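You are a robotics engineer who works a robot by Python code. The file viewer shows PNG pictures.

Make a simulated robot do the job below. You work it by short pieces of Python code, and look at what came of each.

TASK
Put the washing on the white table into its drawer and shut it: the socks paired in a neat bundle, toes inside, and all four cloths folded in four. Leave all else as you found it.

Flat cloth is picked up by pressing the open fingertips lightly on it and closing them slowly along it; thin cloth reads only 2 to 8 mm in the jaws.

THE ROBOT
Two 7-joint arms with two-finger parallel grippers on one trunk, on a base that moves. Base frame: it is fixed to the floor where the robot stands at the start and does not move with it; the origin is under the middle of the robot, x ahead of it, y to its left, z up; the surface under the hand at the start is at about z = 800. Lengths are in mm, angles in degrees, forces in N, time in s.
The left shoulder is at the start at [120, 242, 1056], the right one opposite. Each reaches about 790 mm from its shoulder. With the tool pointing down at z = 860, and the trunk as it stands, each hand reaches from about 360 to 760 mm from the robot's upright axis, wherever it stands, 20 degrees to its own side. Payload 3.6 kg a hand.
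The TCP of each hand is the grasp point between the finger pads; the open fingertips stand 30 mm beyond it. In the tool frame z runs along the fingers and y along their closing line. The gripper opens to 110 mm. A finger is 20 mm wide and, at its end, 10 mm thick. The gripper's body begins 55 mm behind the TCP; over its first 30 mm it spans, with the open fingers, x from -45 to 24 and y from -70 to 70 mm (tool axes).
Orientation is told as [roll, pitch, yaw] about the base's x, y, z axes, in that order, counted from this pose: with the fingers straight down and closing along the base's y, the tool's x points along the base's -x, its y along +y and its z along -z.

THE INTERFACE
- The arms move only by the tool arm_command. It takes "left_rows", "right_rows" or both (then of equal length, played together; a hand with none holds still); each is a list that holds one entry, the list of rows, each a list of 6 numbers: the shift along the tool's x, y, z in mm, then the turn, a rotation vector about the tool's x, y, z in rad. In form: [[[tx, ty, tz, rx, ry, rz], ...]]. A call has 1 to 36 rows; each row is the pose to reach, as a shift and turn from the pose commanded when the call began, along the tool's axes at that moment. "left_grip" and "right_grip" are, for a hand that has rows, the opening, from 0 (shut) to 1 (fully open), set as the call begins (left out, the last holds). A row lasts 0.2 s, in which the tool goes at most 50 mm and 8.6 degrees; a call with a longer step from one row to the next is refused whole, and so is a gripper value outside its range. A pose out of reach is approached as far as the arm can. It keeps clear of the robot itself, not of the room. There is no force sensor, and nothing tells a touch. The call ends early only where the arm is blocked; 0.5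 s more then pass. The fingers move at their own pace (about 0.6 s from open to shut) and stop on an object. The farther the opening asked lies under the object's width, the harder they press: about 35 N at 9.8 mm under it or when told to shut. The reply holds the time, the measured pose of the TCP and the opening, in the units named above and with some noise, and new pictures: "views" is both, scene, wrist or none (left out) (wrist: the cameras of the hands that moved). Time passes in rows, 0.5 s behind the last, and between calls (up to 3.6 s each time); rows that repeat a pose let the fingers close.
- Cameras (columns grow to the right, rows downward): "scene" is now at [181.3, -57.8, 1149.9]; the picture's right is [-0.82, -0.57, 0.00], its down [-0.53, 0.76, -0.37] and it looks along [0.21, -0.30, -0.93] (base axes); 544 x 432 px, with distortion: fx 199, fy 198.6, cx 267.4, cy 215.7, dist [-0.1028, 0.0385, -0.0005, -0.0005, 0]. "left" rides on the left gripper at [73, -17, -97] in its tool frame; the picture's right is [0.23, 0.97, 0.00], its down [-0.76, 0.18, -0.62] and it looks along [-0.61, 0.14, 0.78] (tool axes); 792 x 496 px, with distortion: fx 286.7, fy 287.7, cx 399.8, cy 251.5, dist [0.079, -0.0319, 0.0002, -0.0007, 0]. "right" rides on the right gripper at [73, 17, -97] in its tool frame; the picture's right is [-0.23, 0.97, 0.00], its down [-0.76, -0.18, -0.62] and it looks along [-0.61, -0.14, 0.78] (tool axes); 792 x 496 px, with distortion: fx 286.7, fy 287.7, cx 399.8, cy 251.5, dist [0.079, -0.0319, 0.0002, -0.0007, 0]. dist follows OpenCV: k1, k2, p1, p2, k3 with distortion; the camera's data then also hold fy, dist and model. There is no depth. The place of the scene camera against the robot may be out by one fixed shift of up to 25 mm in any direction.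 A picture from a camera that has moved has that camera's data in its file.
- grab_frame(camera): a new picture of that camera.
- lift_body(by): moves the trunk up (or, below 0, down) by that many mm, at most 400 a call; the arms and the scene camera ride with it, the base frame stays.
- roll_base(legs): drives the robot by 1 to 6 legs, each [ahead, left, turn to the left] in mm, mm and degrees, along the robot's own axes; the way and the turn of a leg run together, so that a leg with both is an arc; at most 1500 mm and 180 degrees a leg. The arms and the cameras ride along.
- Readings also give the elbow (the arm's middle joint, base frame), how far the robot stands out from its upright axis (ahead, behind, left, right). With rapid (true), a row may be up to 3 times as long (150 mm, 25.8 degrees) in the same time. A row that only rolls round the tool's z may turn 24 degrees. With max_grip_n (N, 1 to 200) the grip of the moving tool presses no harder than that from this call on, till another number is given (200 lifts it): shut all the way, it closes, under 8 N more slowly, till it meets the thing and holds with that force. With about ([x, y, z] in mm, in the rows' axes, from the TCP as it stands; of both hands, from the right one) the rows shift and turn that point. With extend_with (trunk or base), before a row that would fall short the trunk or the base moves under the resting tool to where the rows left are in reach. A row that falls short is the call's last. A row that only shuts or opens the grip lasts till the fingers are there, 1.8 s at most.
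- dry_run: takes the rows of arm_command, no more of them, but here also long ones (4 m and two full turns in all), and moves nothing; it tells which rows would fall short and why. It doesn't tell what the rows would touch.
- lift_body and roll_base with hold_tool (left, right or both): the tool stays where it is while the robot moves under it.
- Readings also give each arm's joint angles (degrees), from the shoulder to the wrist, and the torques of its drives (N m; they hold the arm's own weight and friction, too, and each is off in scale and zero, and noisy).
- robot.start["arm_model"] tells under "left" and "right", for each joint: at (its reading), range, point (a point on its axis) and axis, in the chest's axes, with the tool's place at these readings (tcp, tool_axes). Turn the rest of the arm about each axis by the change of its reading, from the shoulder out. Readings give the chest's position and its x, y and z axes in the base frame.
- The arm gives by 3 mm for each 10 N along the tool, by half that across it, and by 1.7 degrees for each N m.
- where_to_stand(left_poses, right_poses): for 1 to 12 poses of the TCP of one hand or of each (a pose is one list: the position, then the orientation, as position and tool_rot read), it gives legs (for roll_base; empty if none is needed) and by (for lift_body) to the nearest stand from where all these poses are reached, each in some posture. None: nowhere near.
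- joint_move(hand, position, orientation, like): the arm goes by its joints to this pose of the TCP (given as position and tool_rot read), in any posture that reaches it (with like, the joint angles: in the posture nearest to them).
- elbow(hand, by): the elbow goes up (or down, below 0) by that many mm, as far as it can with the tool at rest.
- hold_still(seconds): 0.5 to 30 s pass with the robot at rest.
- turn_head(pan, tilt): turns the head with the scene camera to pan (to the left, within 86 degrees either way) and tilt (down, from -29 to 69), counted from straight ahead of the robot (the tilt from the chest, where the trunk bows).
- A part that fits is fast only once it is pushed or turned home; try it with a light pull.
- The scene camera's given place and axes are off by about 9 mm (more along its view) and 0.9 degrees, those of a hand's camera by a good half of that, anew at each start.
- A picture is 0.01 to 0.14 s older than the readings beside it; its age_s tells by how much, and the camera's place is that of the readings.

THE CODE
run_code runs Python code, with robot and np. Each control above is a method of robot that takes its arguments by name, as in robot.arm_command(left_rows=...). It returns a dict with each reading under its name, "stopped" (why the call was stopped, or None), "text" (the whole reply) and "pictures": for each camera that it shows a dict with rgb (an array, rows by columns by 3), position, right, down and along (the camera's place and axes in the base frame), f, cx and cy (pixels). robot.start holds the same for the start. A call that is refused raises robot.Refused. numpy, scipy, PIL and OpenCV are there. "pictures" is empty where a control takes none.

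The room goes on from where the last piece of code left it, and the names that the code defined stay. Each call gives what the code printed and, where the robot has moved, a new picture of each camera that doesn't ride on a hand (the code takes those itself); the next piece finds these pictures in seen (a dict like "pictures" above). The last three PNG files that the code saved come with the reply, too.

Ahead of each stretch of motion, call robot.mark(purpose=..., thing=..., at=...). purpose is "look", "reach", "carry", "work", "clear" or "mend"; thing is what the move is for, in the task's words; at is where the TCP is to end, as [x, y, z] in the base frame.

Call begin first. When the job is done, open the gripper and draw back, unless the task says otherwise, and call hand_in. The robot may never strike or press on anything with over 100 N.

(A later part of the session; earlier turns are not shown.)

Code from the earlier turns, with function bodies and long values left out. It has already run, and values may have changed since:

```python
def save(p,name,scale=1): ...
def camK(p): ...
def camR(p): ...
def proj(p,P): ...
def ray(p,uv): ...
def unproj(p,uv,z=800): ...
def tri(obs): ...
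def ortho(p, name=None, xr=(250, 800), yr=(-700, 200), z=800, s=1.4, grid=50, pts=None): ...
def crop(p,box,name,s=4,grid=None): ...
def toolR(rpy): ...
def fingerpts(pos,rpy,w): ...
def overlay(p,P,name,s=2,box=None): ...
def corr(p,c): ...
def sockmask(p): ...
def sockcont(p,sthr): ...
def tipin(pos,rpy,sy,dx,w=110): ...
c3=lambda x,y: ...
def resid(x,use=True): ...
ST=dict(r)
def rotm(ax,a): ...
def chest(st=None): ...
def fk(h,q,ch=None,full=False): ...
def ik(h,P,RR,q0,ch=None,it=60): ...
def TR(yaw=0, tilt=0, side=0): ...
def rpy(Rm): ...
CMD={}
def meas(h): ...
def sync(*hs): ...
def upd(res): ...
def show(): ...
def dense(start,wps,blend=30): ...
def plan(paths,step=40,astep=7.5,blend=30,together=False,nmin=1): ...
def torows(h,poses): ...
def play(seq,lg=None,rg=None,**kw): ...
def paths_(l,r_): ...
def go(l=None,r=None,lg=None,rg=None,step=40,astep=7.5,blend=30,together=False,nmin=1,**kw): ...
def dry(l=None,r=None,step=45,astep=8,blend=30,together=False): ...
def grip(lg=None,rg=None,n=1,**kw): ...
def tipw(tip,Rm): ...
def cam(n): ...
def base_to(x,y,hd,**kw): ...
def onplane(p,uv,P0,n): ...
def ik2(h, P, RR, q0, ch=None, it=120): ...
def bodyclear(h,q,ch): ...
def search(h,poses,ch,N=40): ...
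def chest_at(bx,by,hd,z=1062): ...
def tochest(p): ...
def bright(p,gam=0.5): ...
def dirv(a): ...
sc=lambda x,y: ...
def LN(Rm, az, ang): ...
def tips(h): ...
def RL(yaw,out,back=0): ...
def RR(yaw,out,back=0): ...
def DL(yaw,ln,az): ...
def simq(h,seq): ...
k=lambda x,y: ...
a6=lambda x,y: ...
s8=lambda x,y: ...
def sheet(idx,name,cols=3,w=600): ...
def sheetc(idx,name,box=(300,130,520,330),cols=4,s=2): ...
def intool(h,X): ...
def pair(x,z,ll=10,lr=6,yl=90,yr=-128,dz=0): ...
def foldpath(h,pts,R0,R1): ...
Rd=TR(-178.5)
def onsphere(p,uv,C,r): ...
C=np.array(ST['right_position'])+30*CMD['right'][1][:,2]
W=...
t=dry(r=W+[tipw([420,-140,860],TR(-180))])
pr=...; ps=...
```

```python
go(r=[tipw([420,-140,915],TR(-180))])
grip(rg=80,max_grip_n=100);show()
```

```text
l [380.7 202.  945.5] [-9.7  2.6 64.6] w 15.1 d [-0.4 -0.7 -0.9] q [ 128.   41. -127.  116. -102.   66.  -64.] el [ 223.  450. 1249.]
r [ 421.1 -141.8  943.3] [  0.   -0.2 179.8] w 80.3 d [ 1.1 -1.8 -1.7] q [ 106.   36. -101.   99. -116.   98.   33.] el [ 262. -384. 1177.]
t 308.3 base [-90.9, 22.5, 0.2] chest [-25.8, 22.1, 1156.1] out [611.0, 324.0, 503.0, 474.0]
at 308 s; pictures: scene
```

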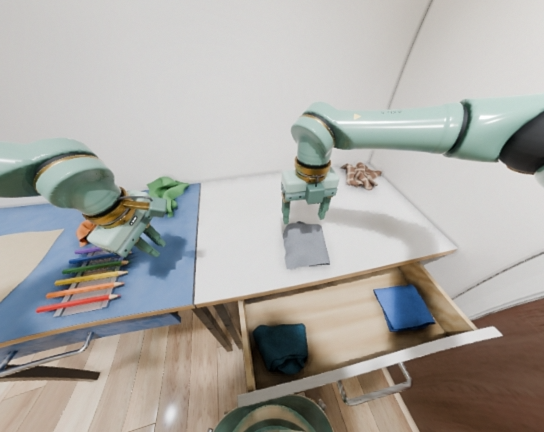

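```python
pr=cam('right');ps=cam('scene');save(bright(pr,0.8),'r.png',1.2);crop(bright(ps,0.9),(230,180,380,290),'s.png',6,10)
ortho(bright(pr,0.8),'o.png',xr=(310,530),yr=(-300,20),z=805,s=3.2,grid=20)
```

```text
at 308 s; pictures: r.png, s.png, o.png
```

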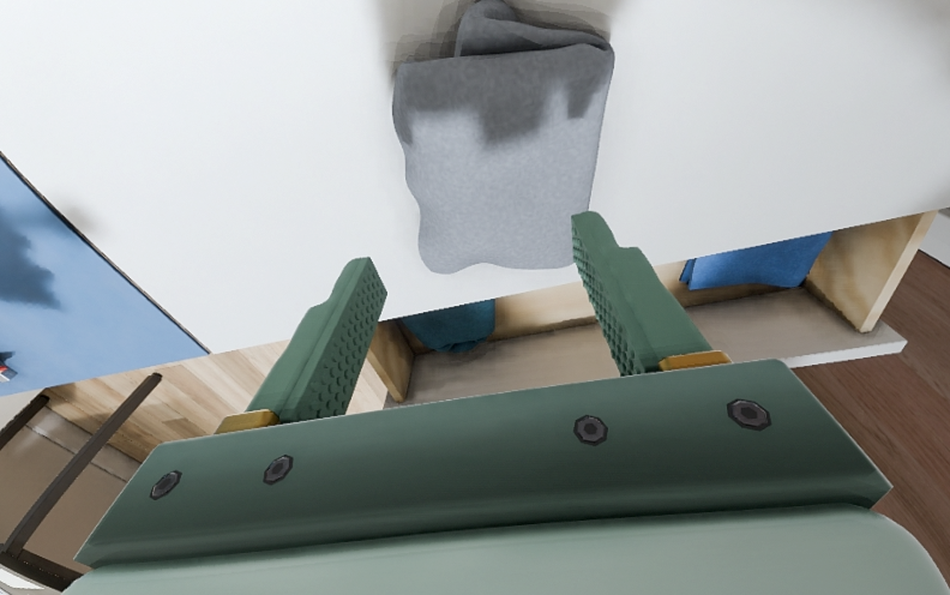

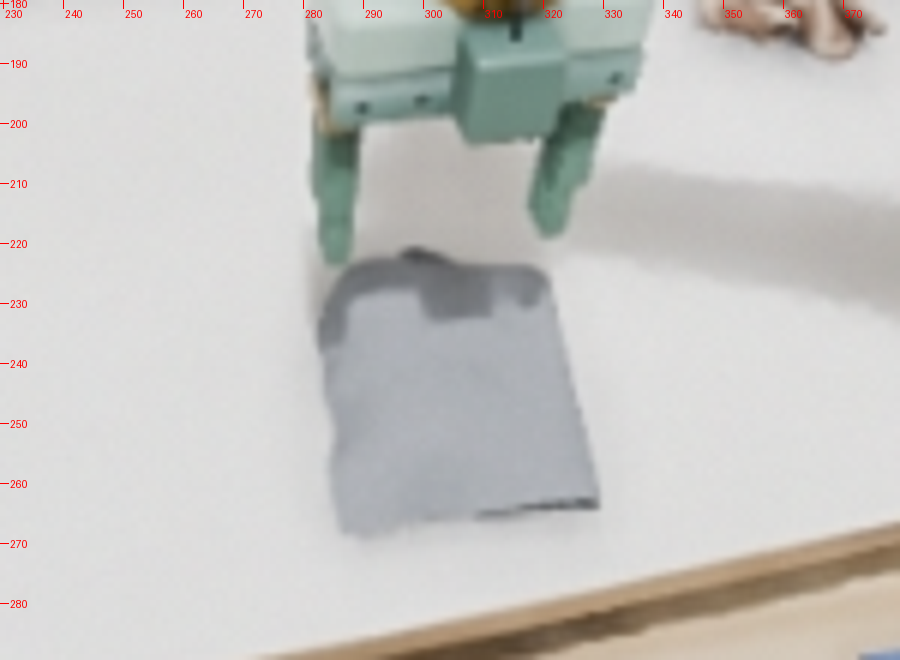

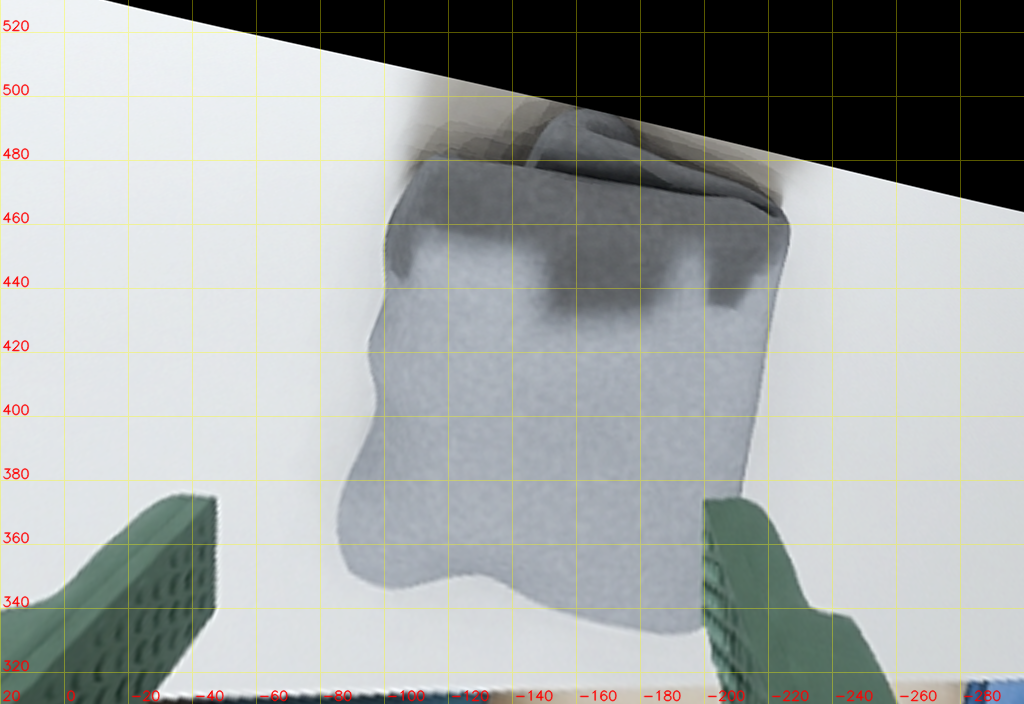

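```python
sync()
robot.mark(purpose='mend',thing='grey cloth',at=[352,-75,900])
Lw=[tipw([360,20,905],TR(50)),tipw([348,-72,872],TR(42))]
Rw=[tipw([405,-240,960],DL(-155,12,-130)),tipw([385,-275,985],DL(-130,25,-125))]
t=dry(l=Lw,r=Rw)
if 'every row' in t:
    go(l=Lw,r=Rw,lg=40,rg=40,max_grip_n=100);show()
    pl=cam('left');ps=cam('scene');save(bright(pl,0.9),'l.png',1.5)
    ortho(bright(pl,0.9),'o.png',xr=(310,530),yr=(-300,20),z=805,s=3.2,grid=20)
```

```text
8 rows: every row is in reach
l [349.9 -73.  902.6] [ 0.3  0.  42.3] w 40.0 d [ 1.9 -1.   0.6] q [ 113.  -10. -116.   81.  -93.   77.  -76.] el [ 290.  187. 1205.]
r [ 377.2 -285.  1013. ] [  -2.1   24.6 -130.5] w 39.9 d [-0.5  0.4  0.8] q [ 111.   77.  -96.  117. -103.   82.  -33.] el [  95. -517. 1167.]
t 310.9 base [-90.9, 22.5, 0.2] chest [-25.9, 21.7, 1156.1] out [519.0, 324.0, 303.0, 606.0]
at 311 s; pictures: scene, l.png, o.png
```

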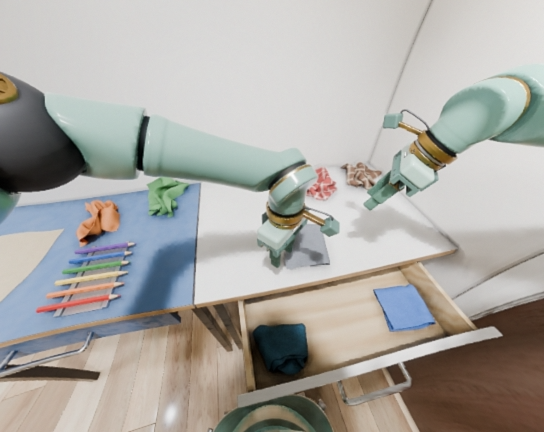

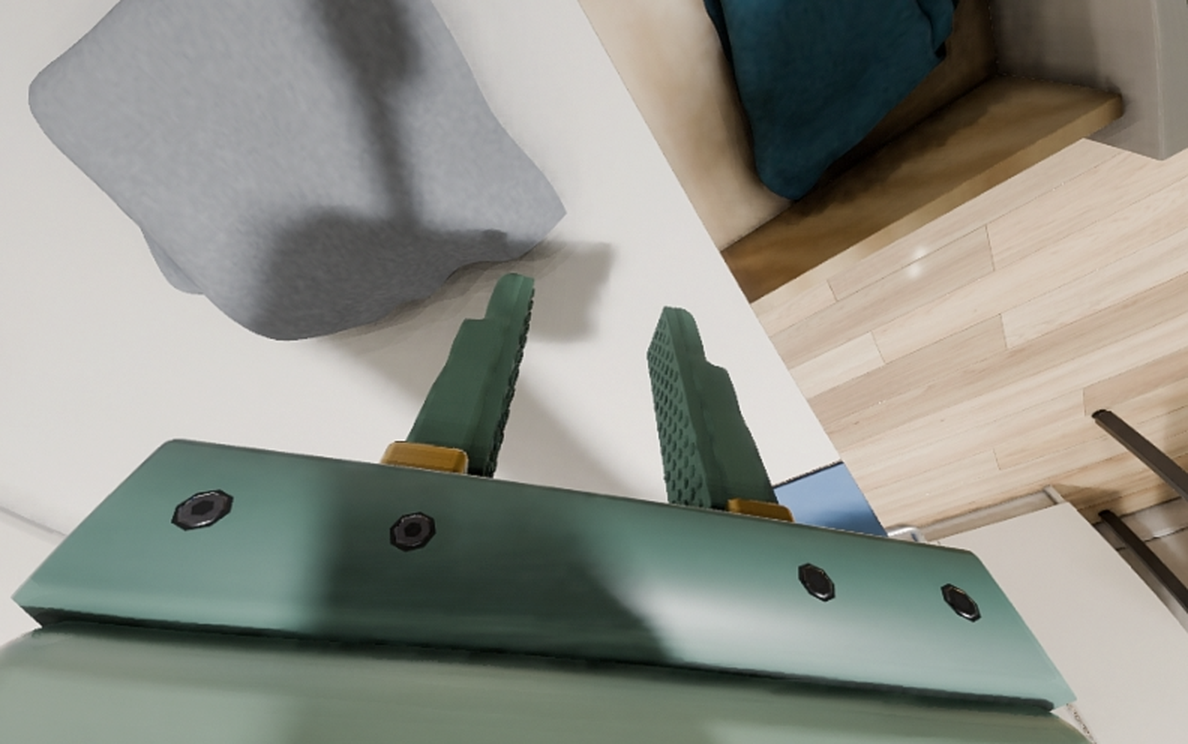

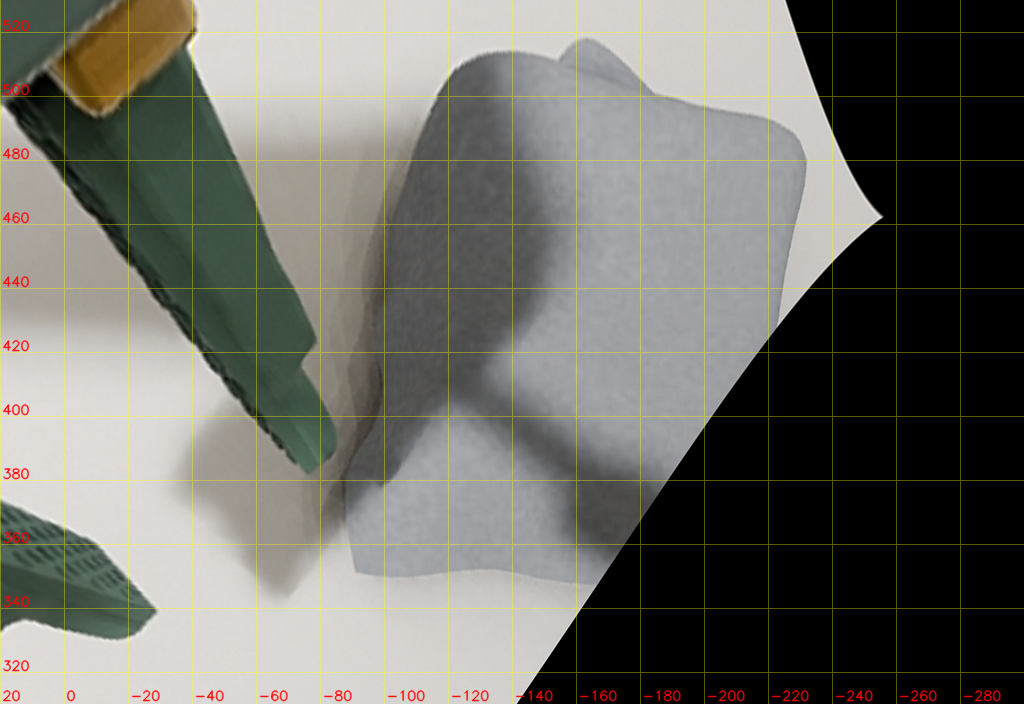

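```python
Rg=TR(3)
cg=np.array([358.5,-122,0])
robot.mark(purpose='reach',thing='grey cloth',at=[358,-122,829])
W=[tipw(cg+[0,0,828],Rg),tipw(cg+[0,0,799],Rg)]
t=dry(l=W)
if 'every row' in t:
    go(l=W,lg=44,step=[30,14],blend=10,max_grip_n=100);show()
    pl=cam('left');save(bright(pl,0.9),'l.png',1.2)
    ortho(bright(pl,0.9),'o.png',xr=(320,440),yr=(-200,-50),z=803,s=5,grid=20)
```

```text
7 rows: every row is in reach
l [ 360.3 -122.2  836.3] [-0.5 -0.3  3.1] w 43.7 d [ 1.8 -0.2  7.3] q [  99.  -20. -116.   60. -100.   79. -121.] el [ 277.  130. 1128.]
r [ 375.8 -285.2 1013.7] [  -2.    24.6 -130.5] w 39.9 d [-1.9  0.2  1.5] q [ 111.   77.  -96.  117. -103.   82.  -33.] el [  95. -517. 1167.]
t 313.0 base [-91.0, 22.5, 0.2] chest [-28.4, 23.6, 1154.7] out [518.0, 324.0, 311.0, 605.0]
at 313 s; pictures: scene, l.png, o.png
```

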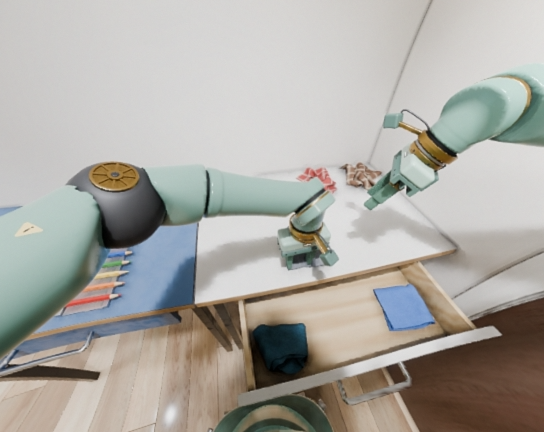

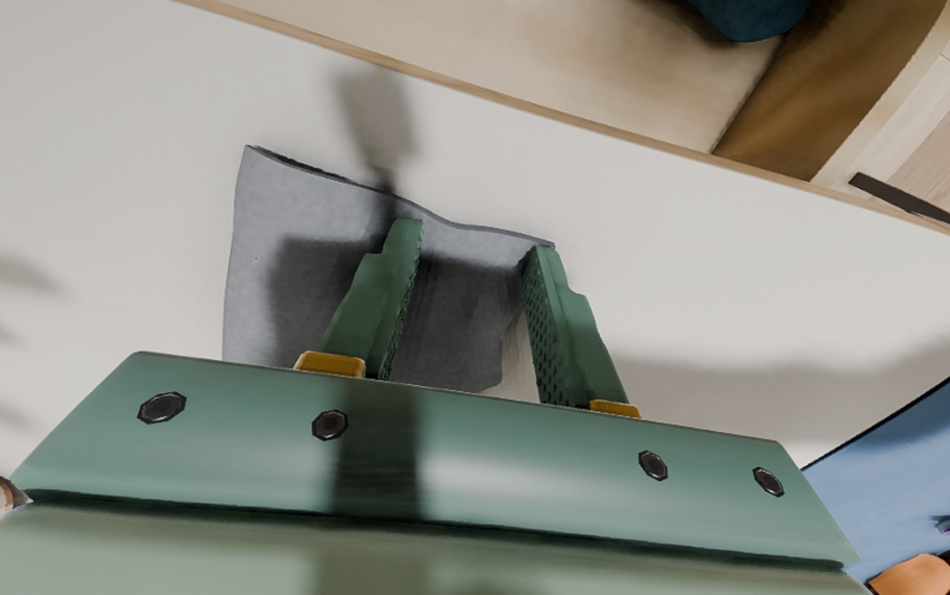

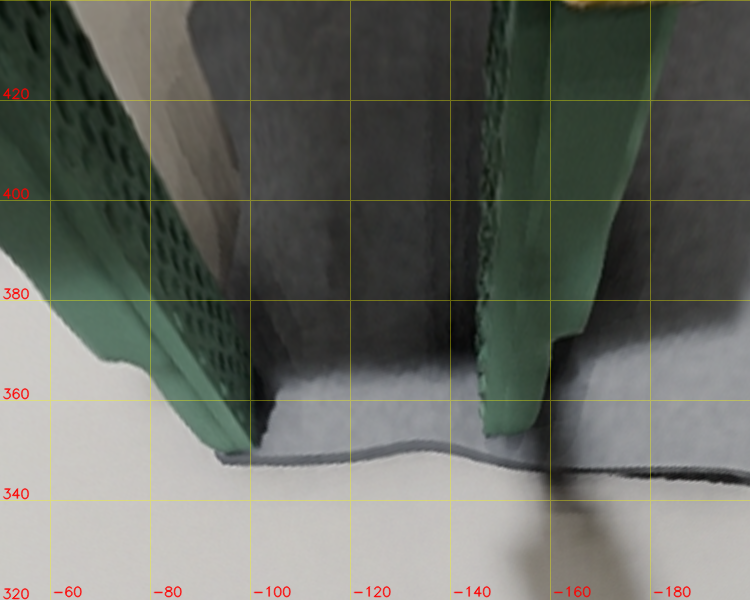

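```python
cg=np.array([352,-122,0])
go(l=[tipw([357,-122,813],Rg),tipw(cg+[0,0,812],Rg),tipw(cg+[0,0,799.5],Rg)],step=9,blend=2);show()
pl=cam('left');crop(bright(pl,0.8),(290,130,510,300),'l.png',4,10)
```

```text
l [ 353.  -121.9  833.8] [-0.3 -0.2  3.2] w 44.0 d [1.  0.1 4.3] q [  99.  -20. -116.   63. -100.   78. -119.] el [ 276.  136. 1133.]
r [ 376.7 -284.4 1012.5] [  -2.1   24.7 -130.5] w 39.9 d [-1.   1.   0.3] q [ 111.   77.  -96.  117. -103.   82.  -33.] el [  95. -517. 1167.]
t 314.3 base [-90.9, 22.5, 0.2] chest [-26.7, 22.0, 1154.9] out [518.0, 324.0, 310.0, 605.0]
at 314 s; pictures: scene, l.png
```

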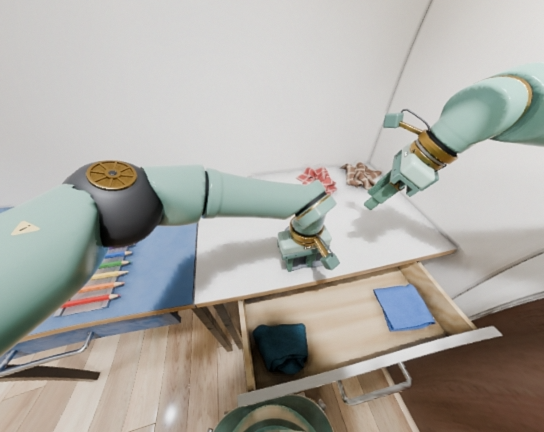

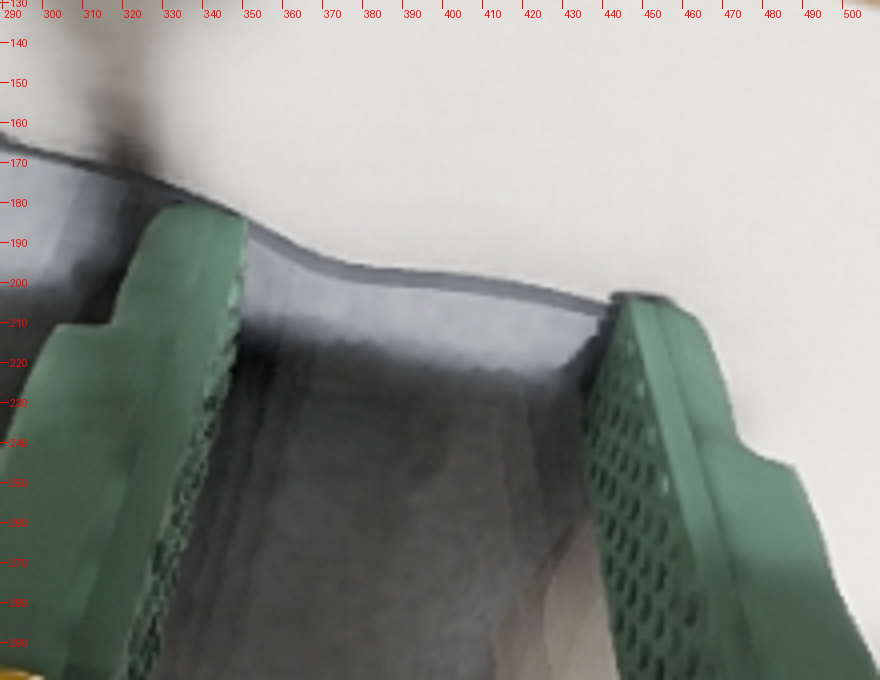

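```python
grip(lg=0,max_grip_n=7.5);print(ST['left_grip_width'])
grip(lg=0,max_grip_n=25);print(ST['left_grip_width'])
if ST['left_grip_width']>2:
    robot.mark(purpose='mend',thing='grey cloth',at=[365,-110,900])
    go(l=[tipw([365,-112,872],TR(12))],step=28)
show()
pl=cam('left');save(bright(pl,0.8),'l.png',1.2)
```

```text
7.2
4.5
l [ 366.4 -112.7  902.8] [ 0.1 -0.1 12.1] w 4.4 d [ 1.4 -0.7  0.8] q [ 108.  -17. -112.   66.  -97.   84. -114.] el [ 283.  151. 1179.]
r [ 377.3 -284.4 1011.7] [  -2.2   24.5 -130.5] w 39.9 d [-0.4  1.  -0.5] q [ 111.   77.  -96.  118. -103.   82.  -33.] el [  95. -517. 1167.]
t 318.7 base [-90.9, 22.5, 0.2] chest [-25.7, 21.1, 1154.5] out [519.0, 324.0, 308.0, 606.0]
at 319 s; pictures: scene, l.png
```

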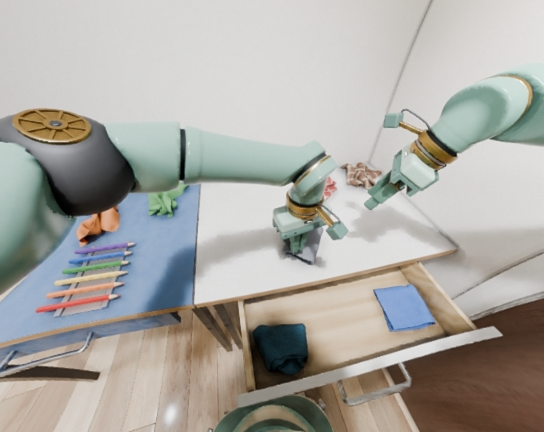

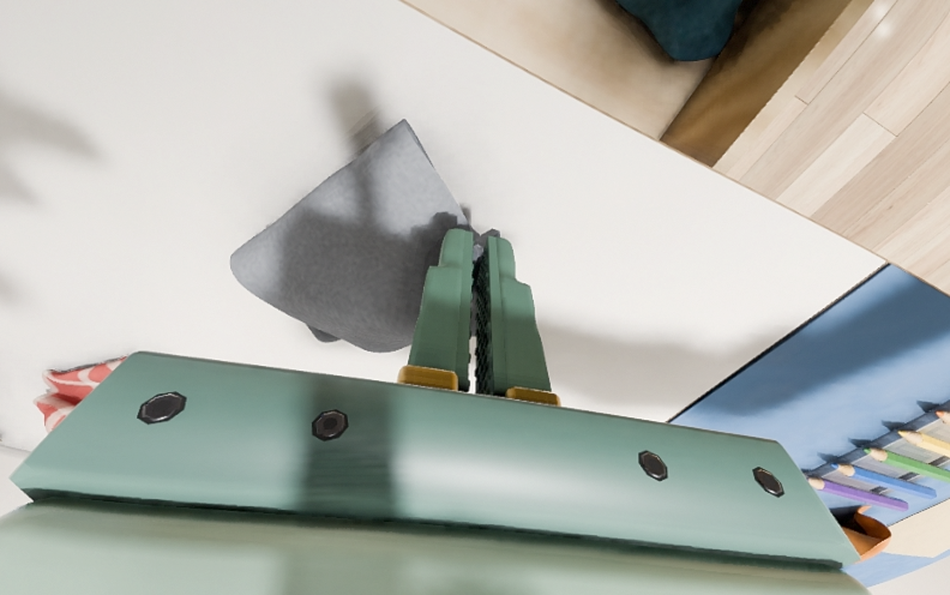

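```python
robot.mark(purpose='mend',thing='grey cloth',at=[420,50,1195])
Lw=[tipw([395,-90,1020],TR(45)),tipw([415,-20,1150],TR(85)),tipw([420,50,1165],TR(110))]
t=dry(l=Lw)
if 'every row' in t:
    go(l=Lw,step=40,astep=8.3);show()
```

```text
14 rows: every row is in reach
l [ 421.8   48.5 1195. ] [ -0.2  -0.3 110.1] w 4.1 d [ 1.8 -1.5  0. ] q [ 140.    6. -109.   66.  -88.  117.  -54.] el [ 239.  272. 1345.]
r [ 377.4 -284.4 1011.5] [  -2.2   24.5 -130.5] w 39.9 d [-0.3  1.  -0.7] q [ 111.   77.  -96.  117. -103.   82.  -33.] el [  95. -517. 1167.]
t 321.8 base [-90.9, 22.5, 0.2] chest [-25.7, 21.1, 1154.5] out [577.0, 324.0, 320.0, 606.0]
at 322 s; pictures: scene
```

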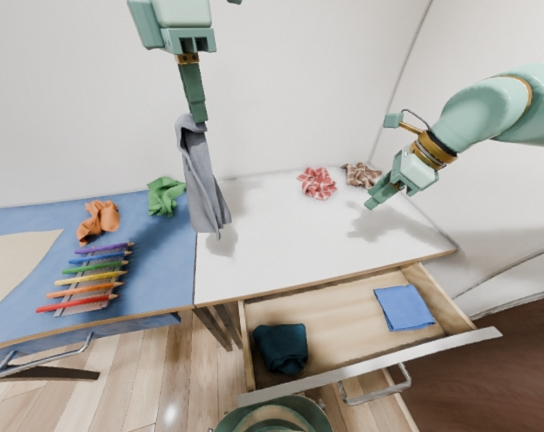

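```python
ps=cam('scene');pr=cam('right');pl=cam('left')
crop(bright(ps,0.9),(160,90,300,270),'s.png',5,10);crop(bright(pl,0.8),(280,30,540,300),'l.png',3.5,10);save(bright(pr,0.8),'r.png',1.2)
```

```text
at 323 s; pictures: s.png, l.png, r.png
```

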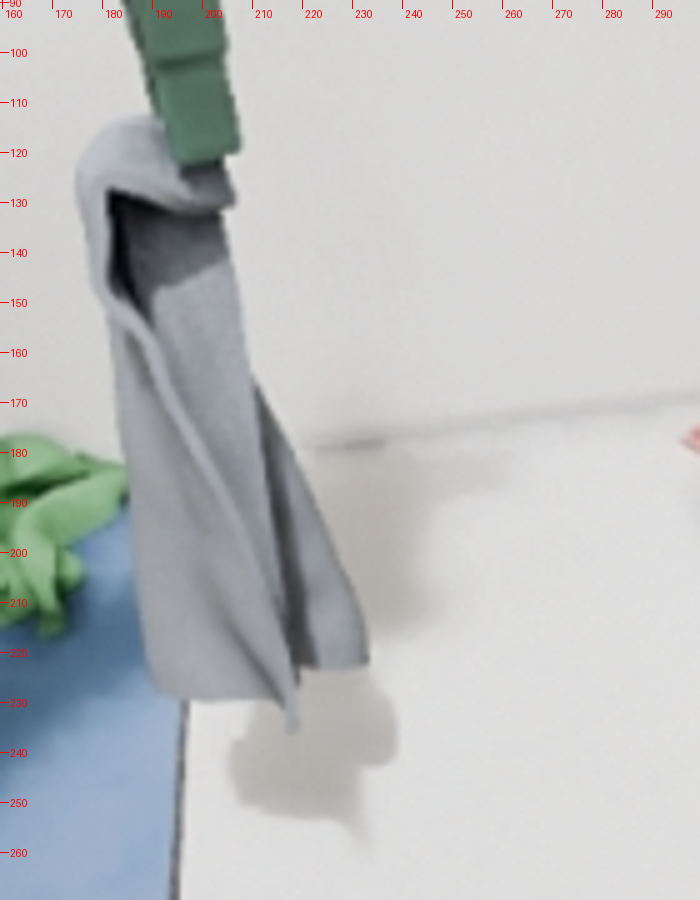

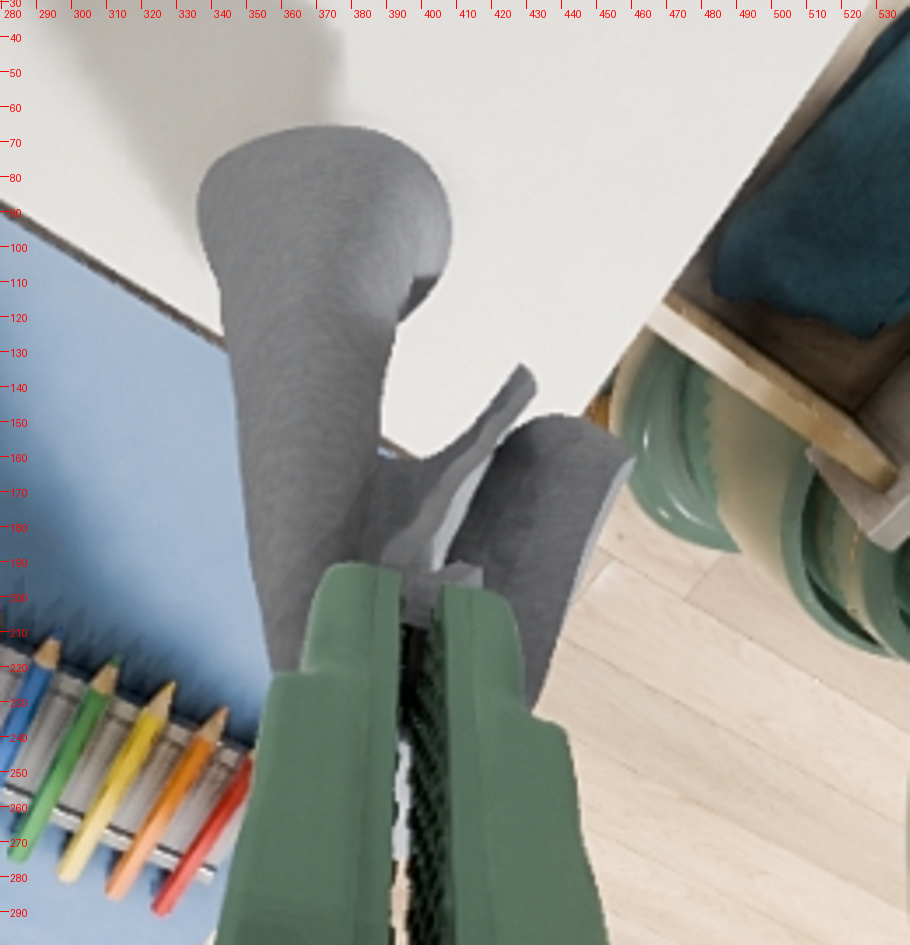

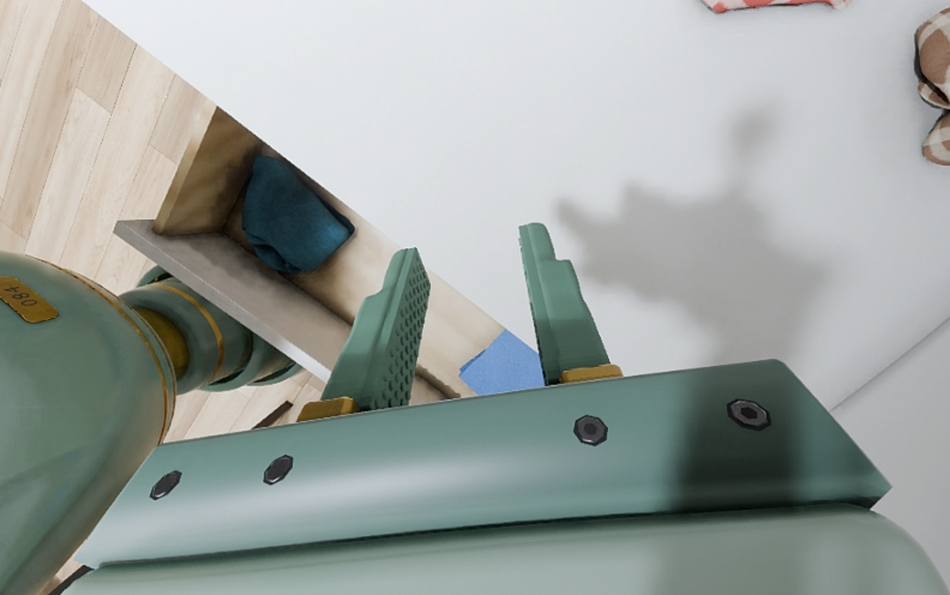

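```python
Ct=np.array(ST['left_position'])-[0,0,30]
for a,b_ in [((458,160),(218,236)),((429,137),(219,226)),((429,137),(218,236)),((458,160),(219,226)),((375,66),(233,222)),((400,110),(233,222))]:
    X,e=tri([(pl,a),(ps,b_)]);print(a,b_,np.round(X),np.round(e,1),'len',round(np.linalg.norm(X-Ct)))
crop(bright(ps,1.2),(180,170,245,245),'s.png',12,10);crop(bright(pl,0.8),(370,100,480,240),'l.png',7,10)
```

```text
(458, 160) (218, 236) [344.  52. 979.] [1.5 1.5] len 202
(429, 137) (219, 226) [381.  53. 966.] [1.4 1.4] len 203
(429, 137) (218, 236) [375.  58. 942.] [2.2 2.2] len 228
(458, 160) (219, 226) [351.  47. 998.] [0.9 0.9] len 181
(375, 66) (233, 222) [460.  35. 892.] [3.6 3.6] len 276
(400, 110) (233, 222) [417.  40. 939.] [12. 12.] len 226
at 323 s; pictures: s.png, l.png
```

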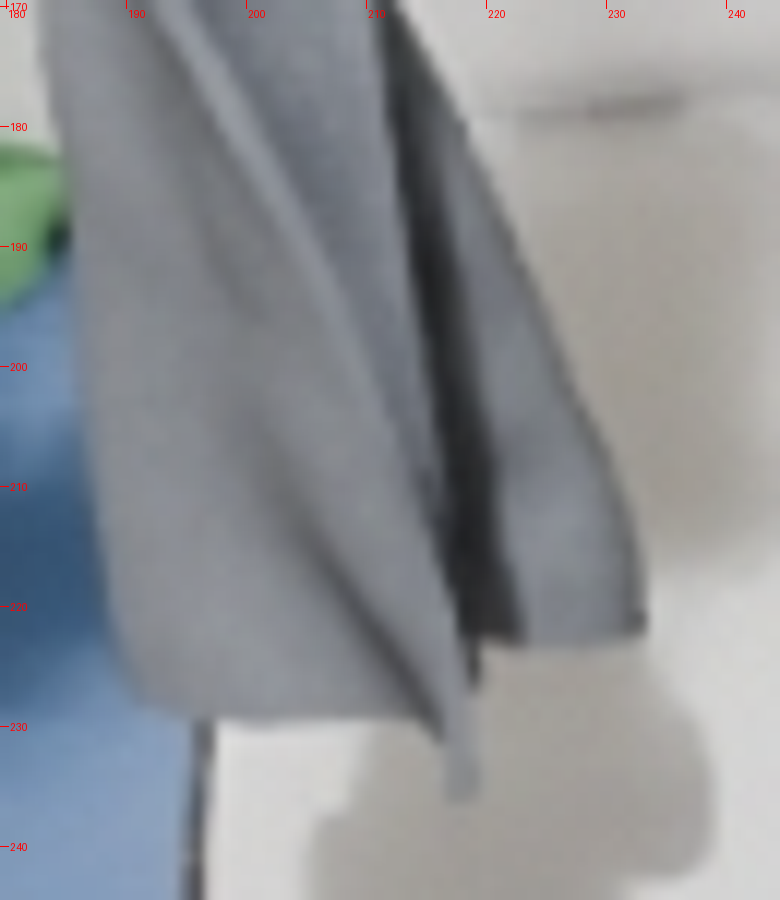

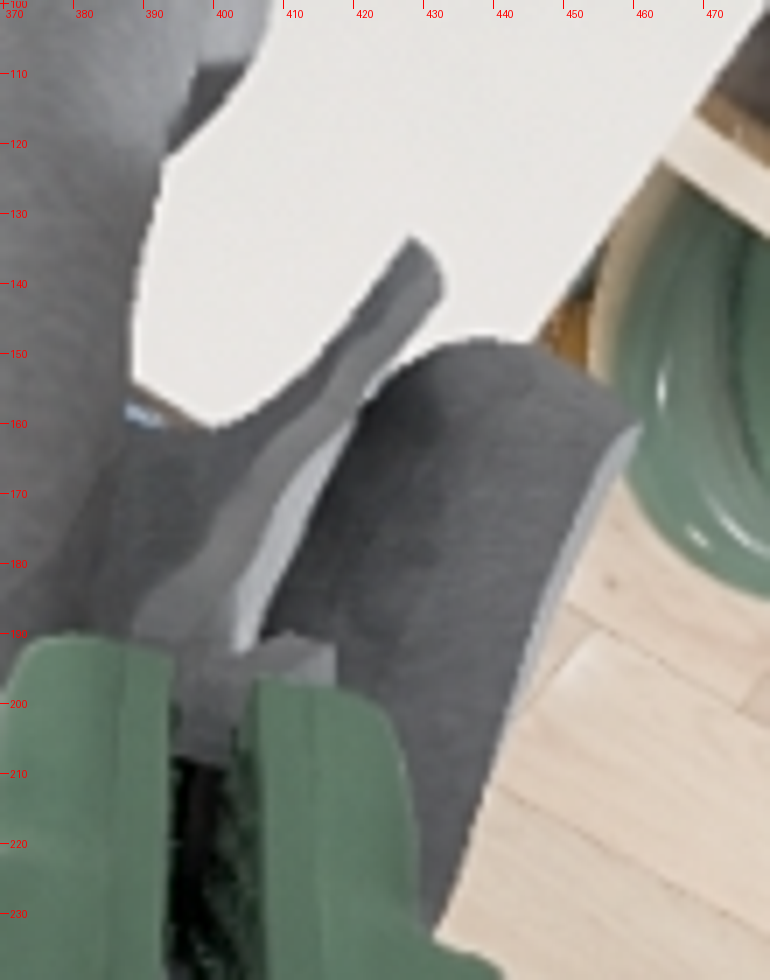

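```python
Pl_=np.array([420,50,1165.]);Bexp=Pl_+78*dirv(243)+[0,0,-186]
az=-120;RRg=DL(az,68,az);pre=Bexp-RRg[:,2]*90;print(Bexp,pre)
robot.mark(purpose='mend',thing='grey cloth',at=[float(v) for v in pre-30*RRg[:,2]])
Lw=[tipw(Pl_,TR(175))];Rw=[tipw(pre,RRg)]
t=dry(l=Lw,r=Rw)
if 'every row' in t:
    go(l=Lw,r=Rw,rg=40,max_grip_n=25);show()
```

```text
[384.6 -19.5 979. ] [ 342.9  -91.8 1012.7]
9 rows: every row is in reach
l [ 422.2   48.6 1194.6] [  0.   -0.3 175.2] w 4.1 d [ 2.2 -1.4 -0.4] q [ 140.    6. -109.   66.  -88.  116.   11.] el [ 239.  272. 1345.]
r [ 326.8 -113.2 1024.1] [   0.8   67.7 -119. ] w 39.9 d [-2.2  2.7  0.1] q [  92.   77.  -94.  141. -124.   20.   14.] el [  96. -514. 1129.]
t 325.9 base [-90.9, 22.5, 0.2] chest [-25.8, 21.4, 1154.8] out [614.0, 324.0, 321.0, 601.0]
at 326 s; pictures: scene
```

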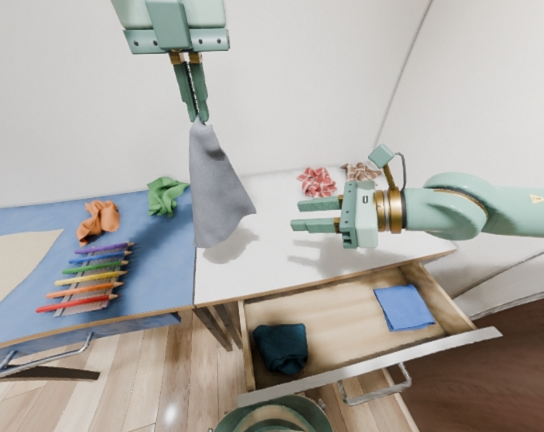

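```python
ps=cam('scene');pr=cam('right');pl=cam('left')
crop(bright(ps,0.9),(160,90,300,270),'s.png',5,10);crop(bright(pl,0.8),(280,30,540,300),'l.png',3,10);crop(bright(pr,0.8),(280,0,560,260),'r.png',3.5,10)
```

```text
at 327 s; pictures: s.png, l.png, r.png
```

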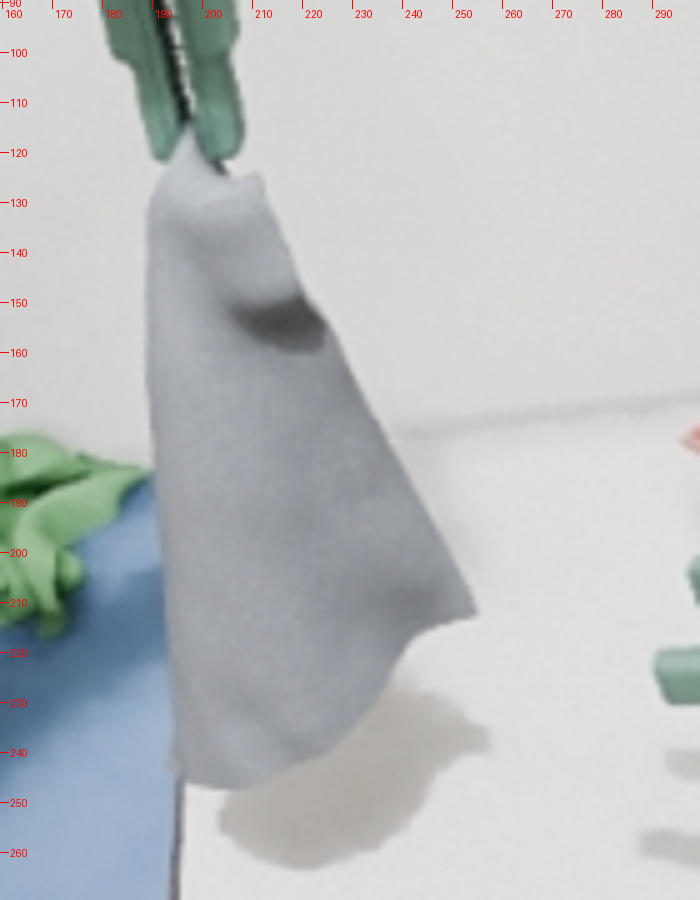

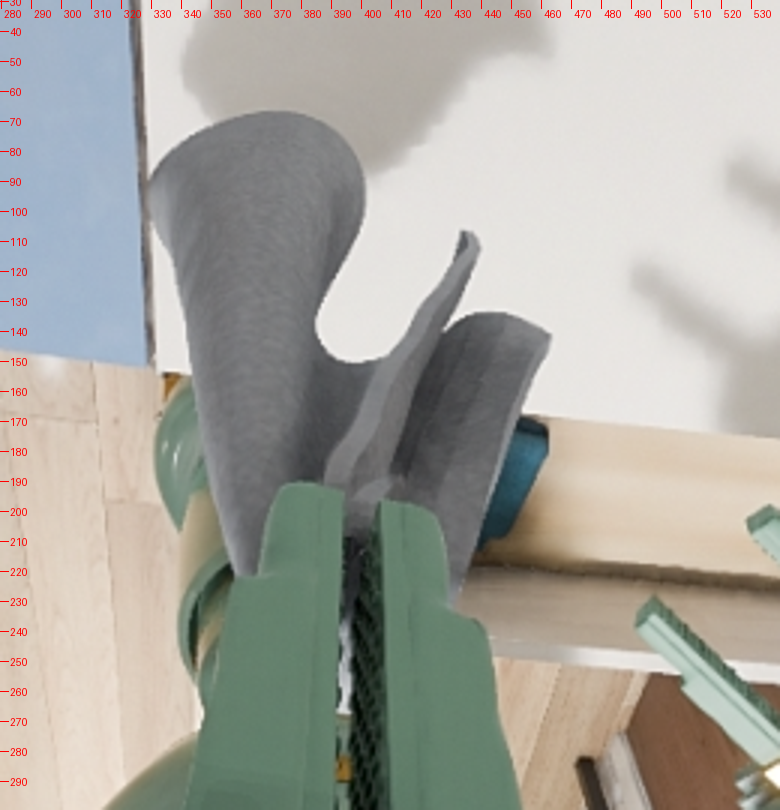

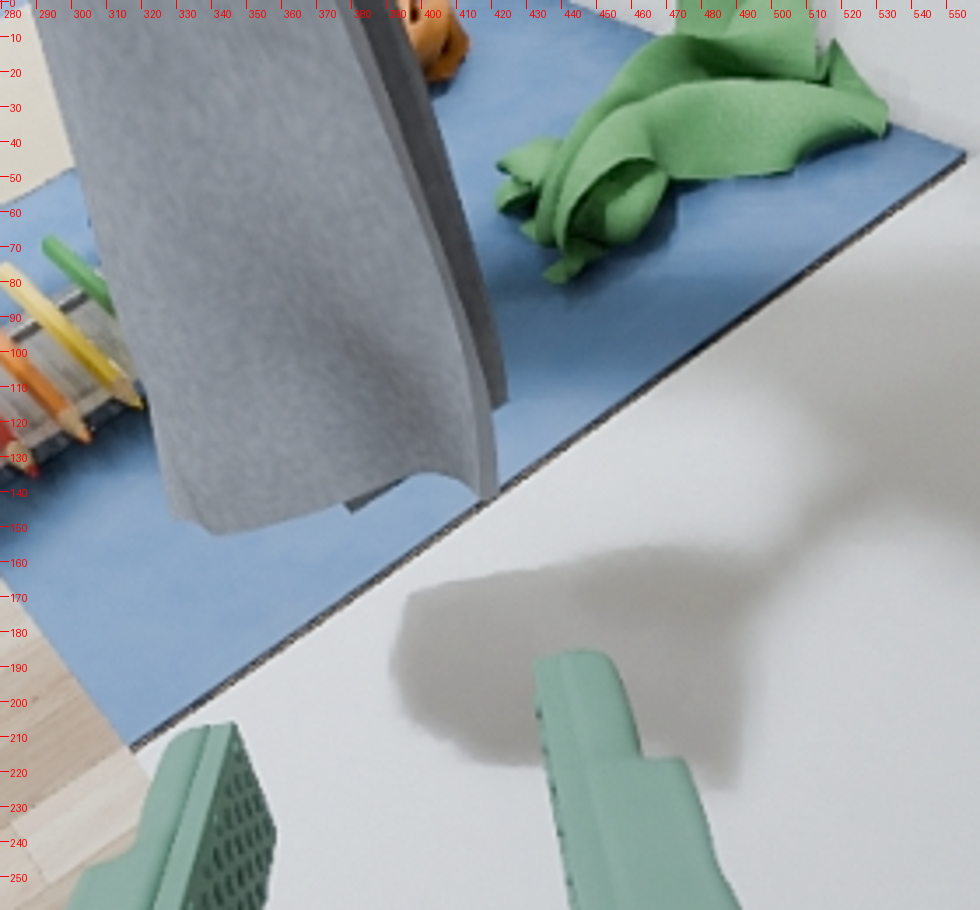

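```python
Bx,e=tri([(pl,(463,141)),(ps,(255,212)),(pr,(419,141))]);print('B',Bx.round(1),np.round(e,1))
print('A',*[np.round(v,1) for v in tri([(pl,(435,107)),(pr,(423,114))])])
print('edge',*[np.round(v,1) for v in tri([(pl,(445,133)),(ps,(243,216)),(pr,(403,134))])])
print('edge2',*[np.round(v,1) for v in tri([(pl,(428,140)),(pr,(380,141))])])
print('held edge',*[np.round(v,1) for v in tri([(pl,(450,175)),(ps,(245,192)),(pr,(412,92))])])
```

```text
B [403.7 -22.1 975.2] [2.4 2.8 3.1]
A [430.6  12.1 967.7] [0.8 0.8]
edge [405.    0.9 967.6] [6.4 4.1 4. ]
edge2 [393.1  14.2 964.4] [6. 6.]
held edge [ 398.8  -11.5 1023.1] [11.1  8.4 13.6]
at 327 s; pictures: none, as the robot has not moved
```

```python
B=np.array([404,-22,975.]);az=-97;RRg=DL(az,68,az)
tgt=B+RRg[:,2]*19+RRg[:,0]*12;print(tgt)
robot.mark(purpose='reach',thing='grey cloth',at=[float(v) for v in tgt-30*RRg[:,2]])
Rw=[tipw(tgt-RRg[:,2]*50,RRg),tipw(tgt,RRg)]
t=dry(r=Rw)
if 'every row' in t:
    go(r=Rw,rg=34,step=[32,22],blend=15);show()
```

```text
[406.7  -0.1 979. ]
5 rows: every row is in reach
l [ 421.8   48.6 1194.7] [  0.   -0.3 175.2] w 4.1 d [ 1.8 -1.4 -0.3] q [ 140.    6. -109.   66.  -88.  116.   11.] el [ 239.  272. 1345.]
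r [402.3 -26.7 989.8] [  0.1  67.9 -96.7] w 34.0 d [-1.   1.  -0.4] q [ 86.  49. -88. 109. -60.  32. -64.] el [ 214. -436. 1095.]
t 329.4 base [-90.9, 22.5, 0.2] chest [-25.8, 21.3, 1154.8] out [615.0, 324.0, 320.0, 525.0]
at 329 s; pictures: scene
```

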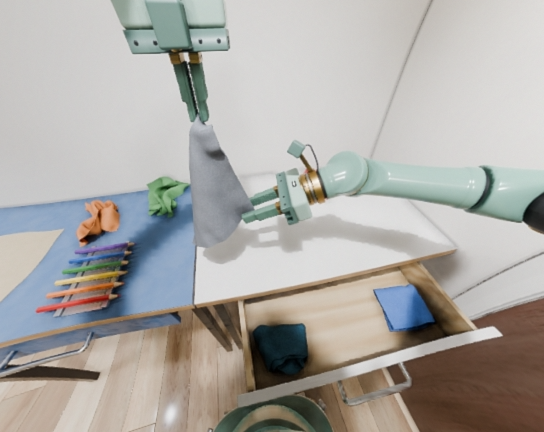

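```python
ps=cam('scene');pr=cam('right');pl=cam('left')
crop(bright(ps,0.9),(200,160,310,260),'s.png',7,10);crop(bright(pl,0.8),(380,80,540,220),'l.png',5,10);crop(bright(pr,0.8),(290,100,500,310),'r.png',4,10)
```

```text
at 330 s; pictures: s.png, l.png, r.png
```

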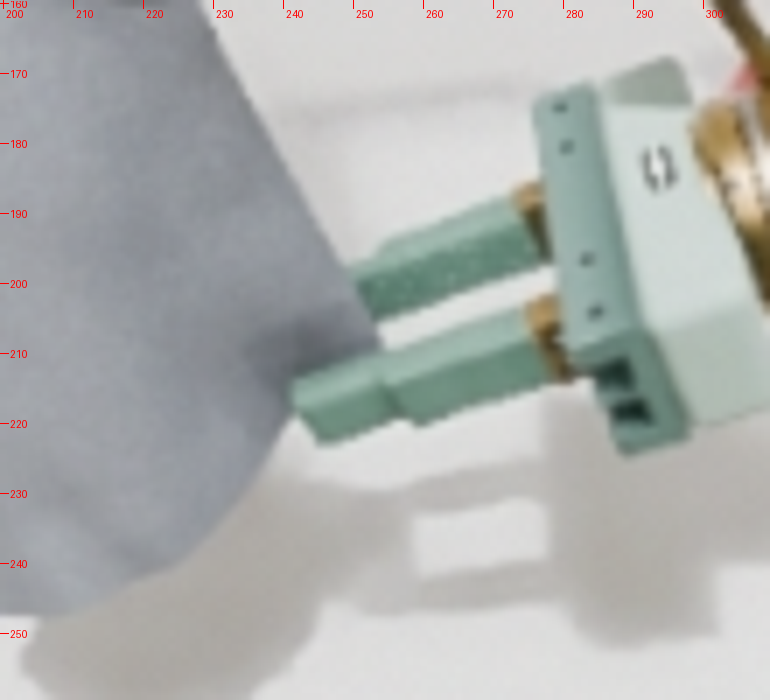

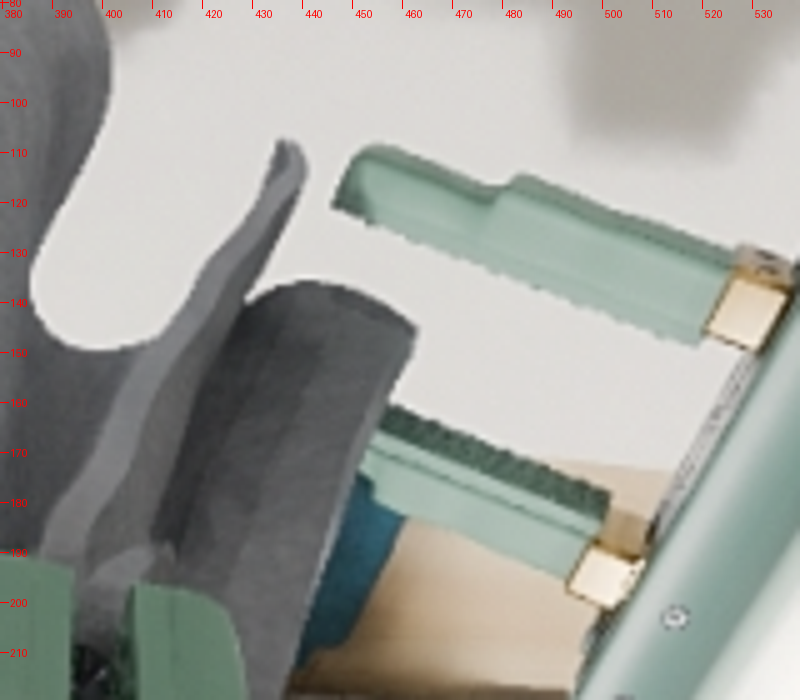

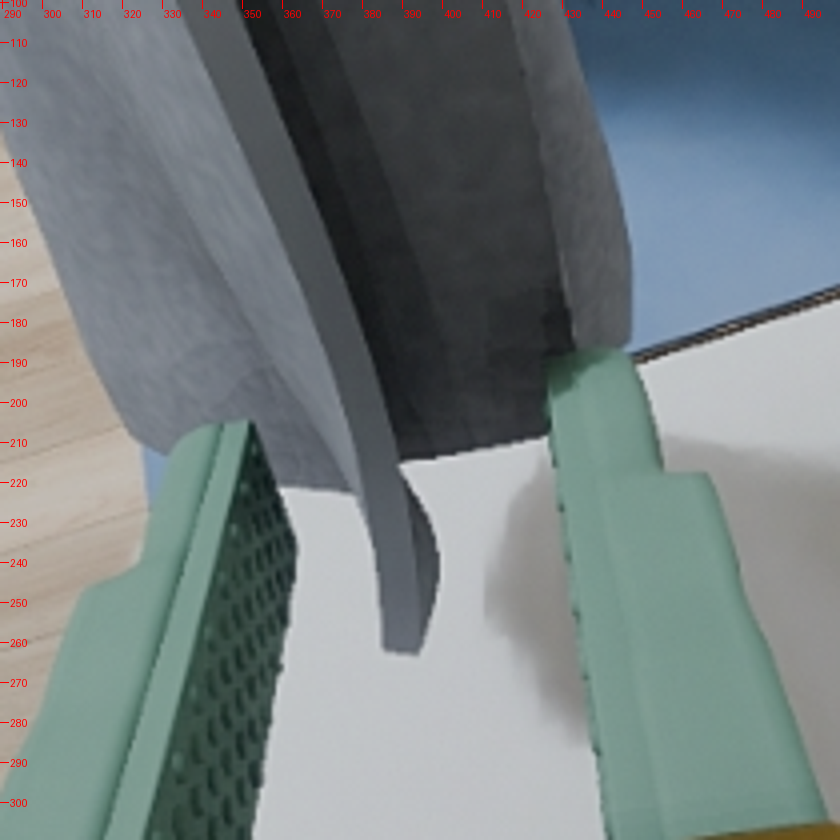

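```python
Pr_=np.array(ST['right_position'])
X,e=tri([(pl,(463,146)),(pr,(390,262))]);print('tip in tool',intool('right',X).round(1),e)
grip(rg=0,max_grip_n=25);print(ST['right_grip_width'])
robot.mark(purpose='work',thing='grey cloth',at=[335,-125,1075])
Lw=[tipw([392,78,1140],RL(222,2)),tipw([335,88,1022],RL(270,5))]
Rw=[tipw([385,-62,1065],DL(-94,40,-94)),tipw([335,-125,1050],RR(-90,8))]
t=dry(l=Lw,r=Rw,together=True)
if 'every row' in t and ST['right_grip_width']>2:
    go(l=Lw,r=Rw,together=True,step=35,astep=8.3);show()
```

```text
tip in tool [-6.1 -1.6  6.5] [1.826559028565039, 1.826559028565036]
3.4
13 rows: every row is in reach
l [ 335.6   88.2 1051.6] [ -0.2  -4.6 -90. ] w 4.1 d [ 0.6 -2.4 -0.3] q [ 128.   27. -104.  111.  -94.   91.  142.] el [ 255.  381. 1275.]
r [ 333.8 -127.8 1080.2] [  0.1   7.7 -89.9] w 3.2 d [-1.2  1.4  0.5] q [ 138.   42. -113.  117.  -87.   89.  -49.] el [ 199. -407. 1294.]
t 334.4 base [-90.9, 22.5, 0.2] chest [-25.4, 21.3, 1154.1] out [487.0, 324.0, 420.0, 503.0]
at 334 s; pictures: scene
```

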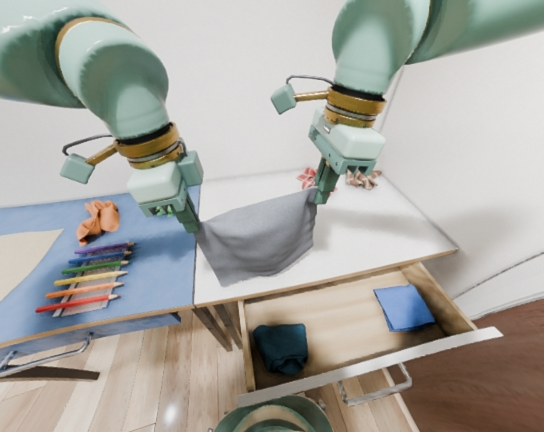

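```python
ps=cam('scene');pr=cam('right');pl=cam('left')
crop(bright(ps,0.9),(160,160,350,320),'s.png',5,10);save(bright(pl,0.8),'l.png',1.2);save(bright(pr,0.8),'r.png',1.2)
```

```text
at 336 s; pictures: s.png, l.png, r.png
```

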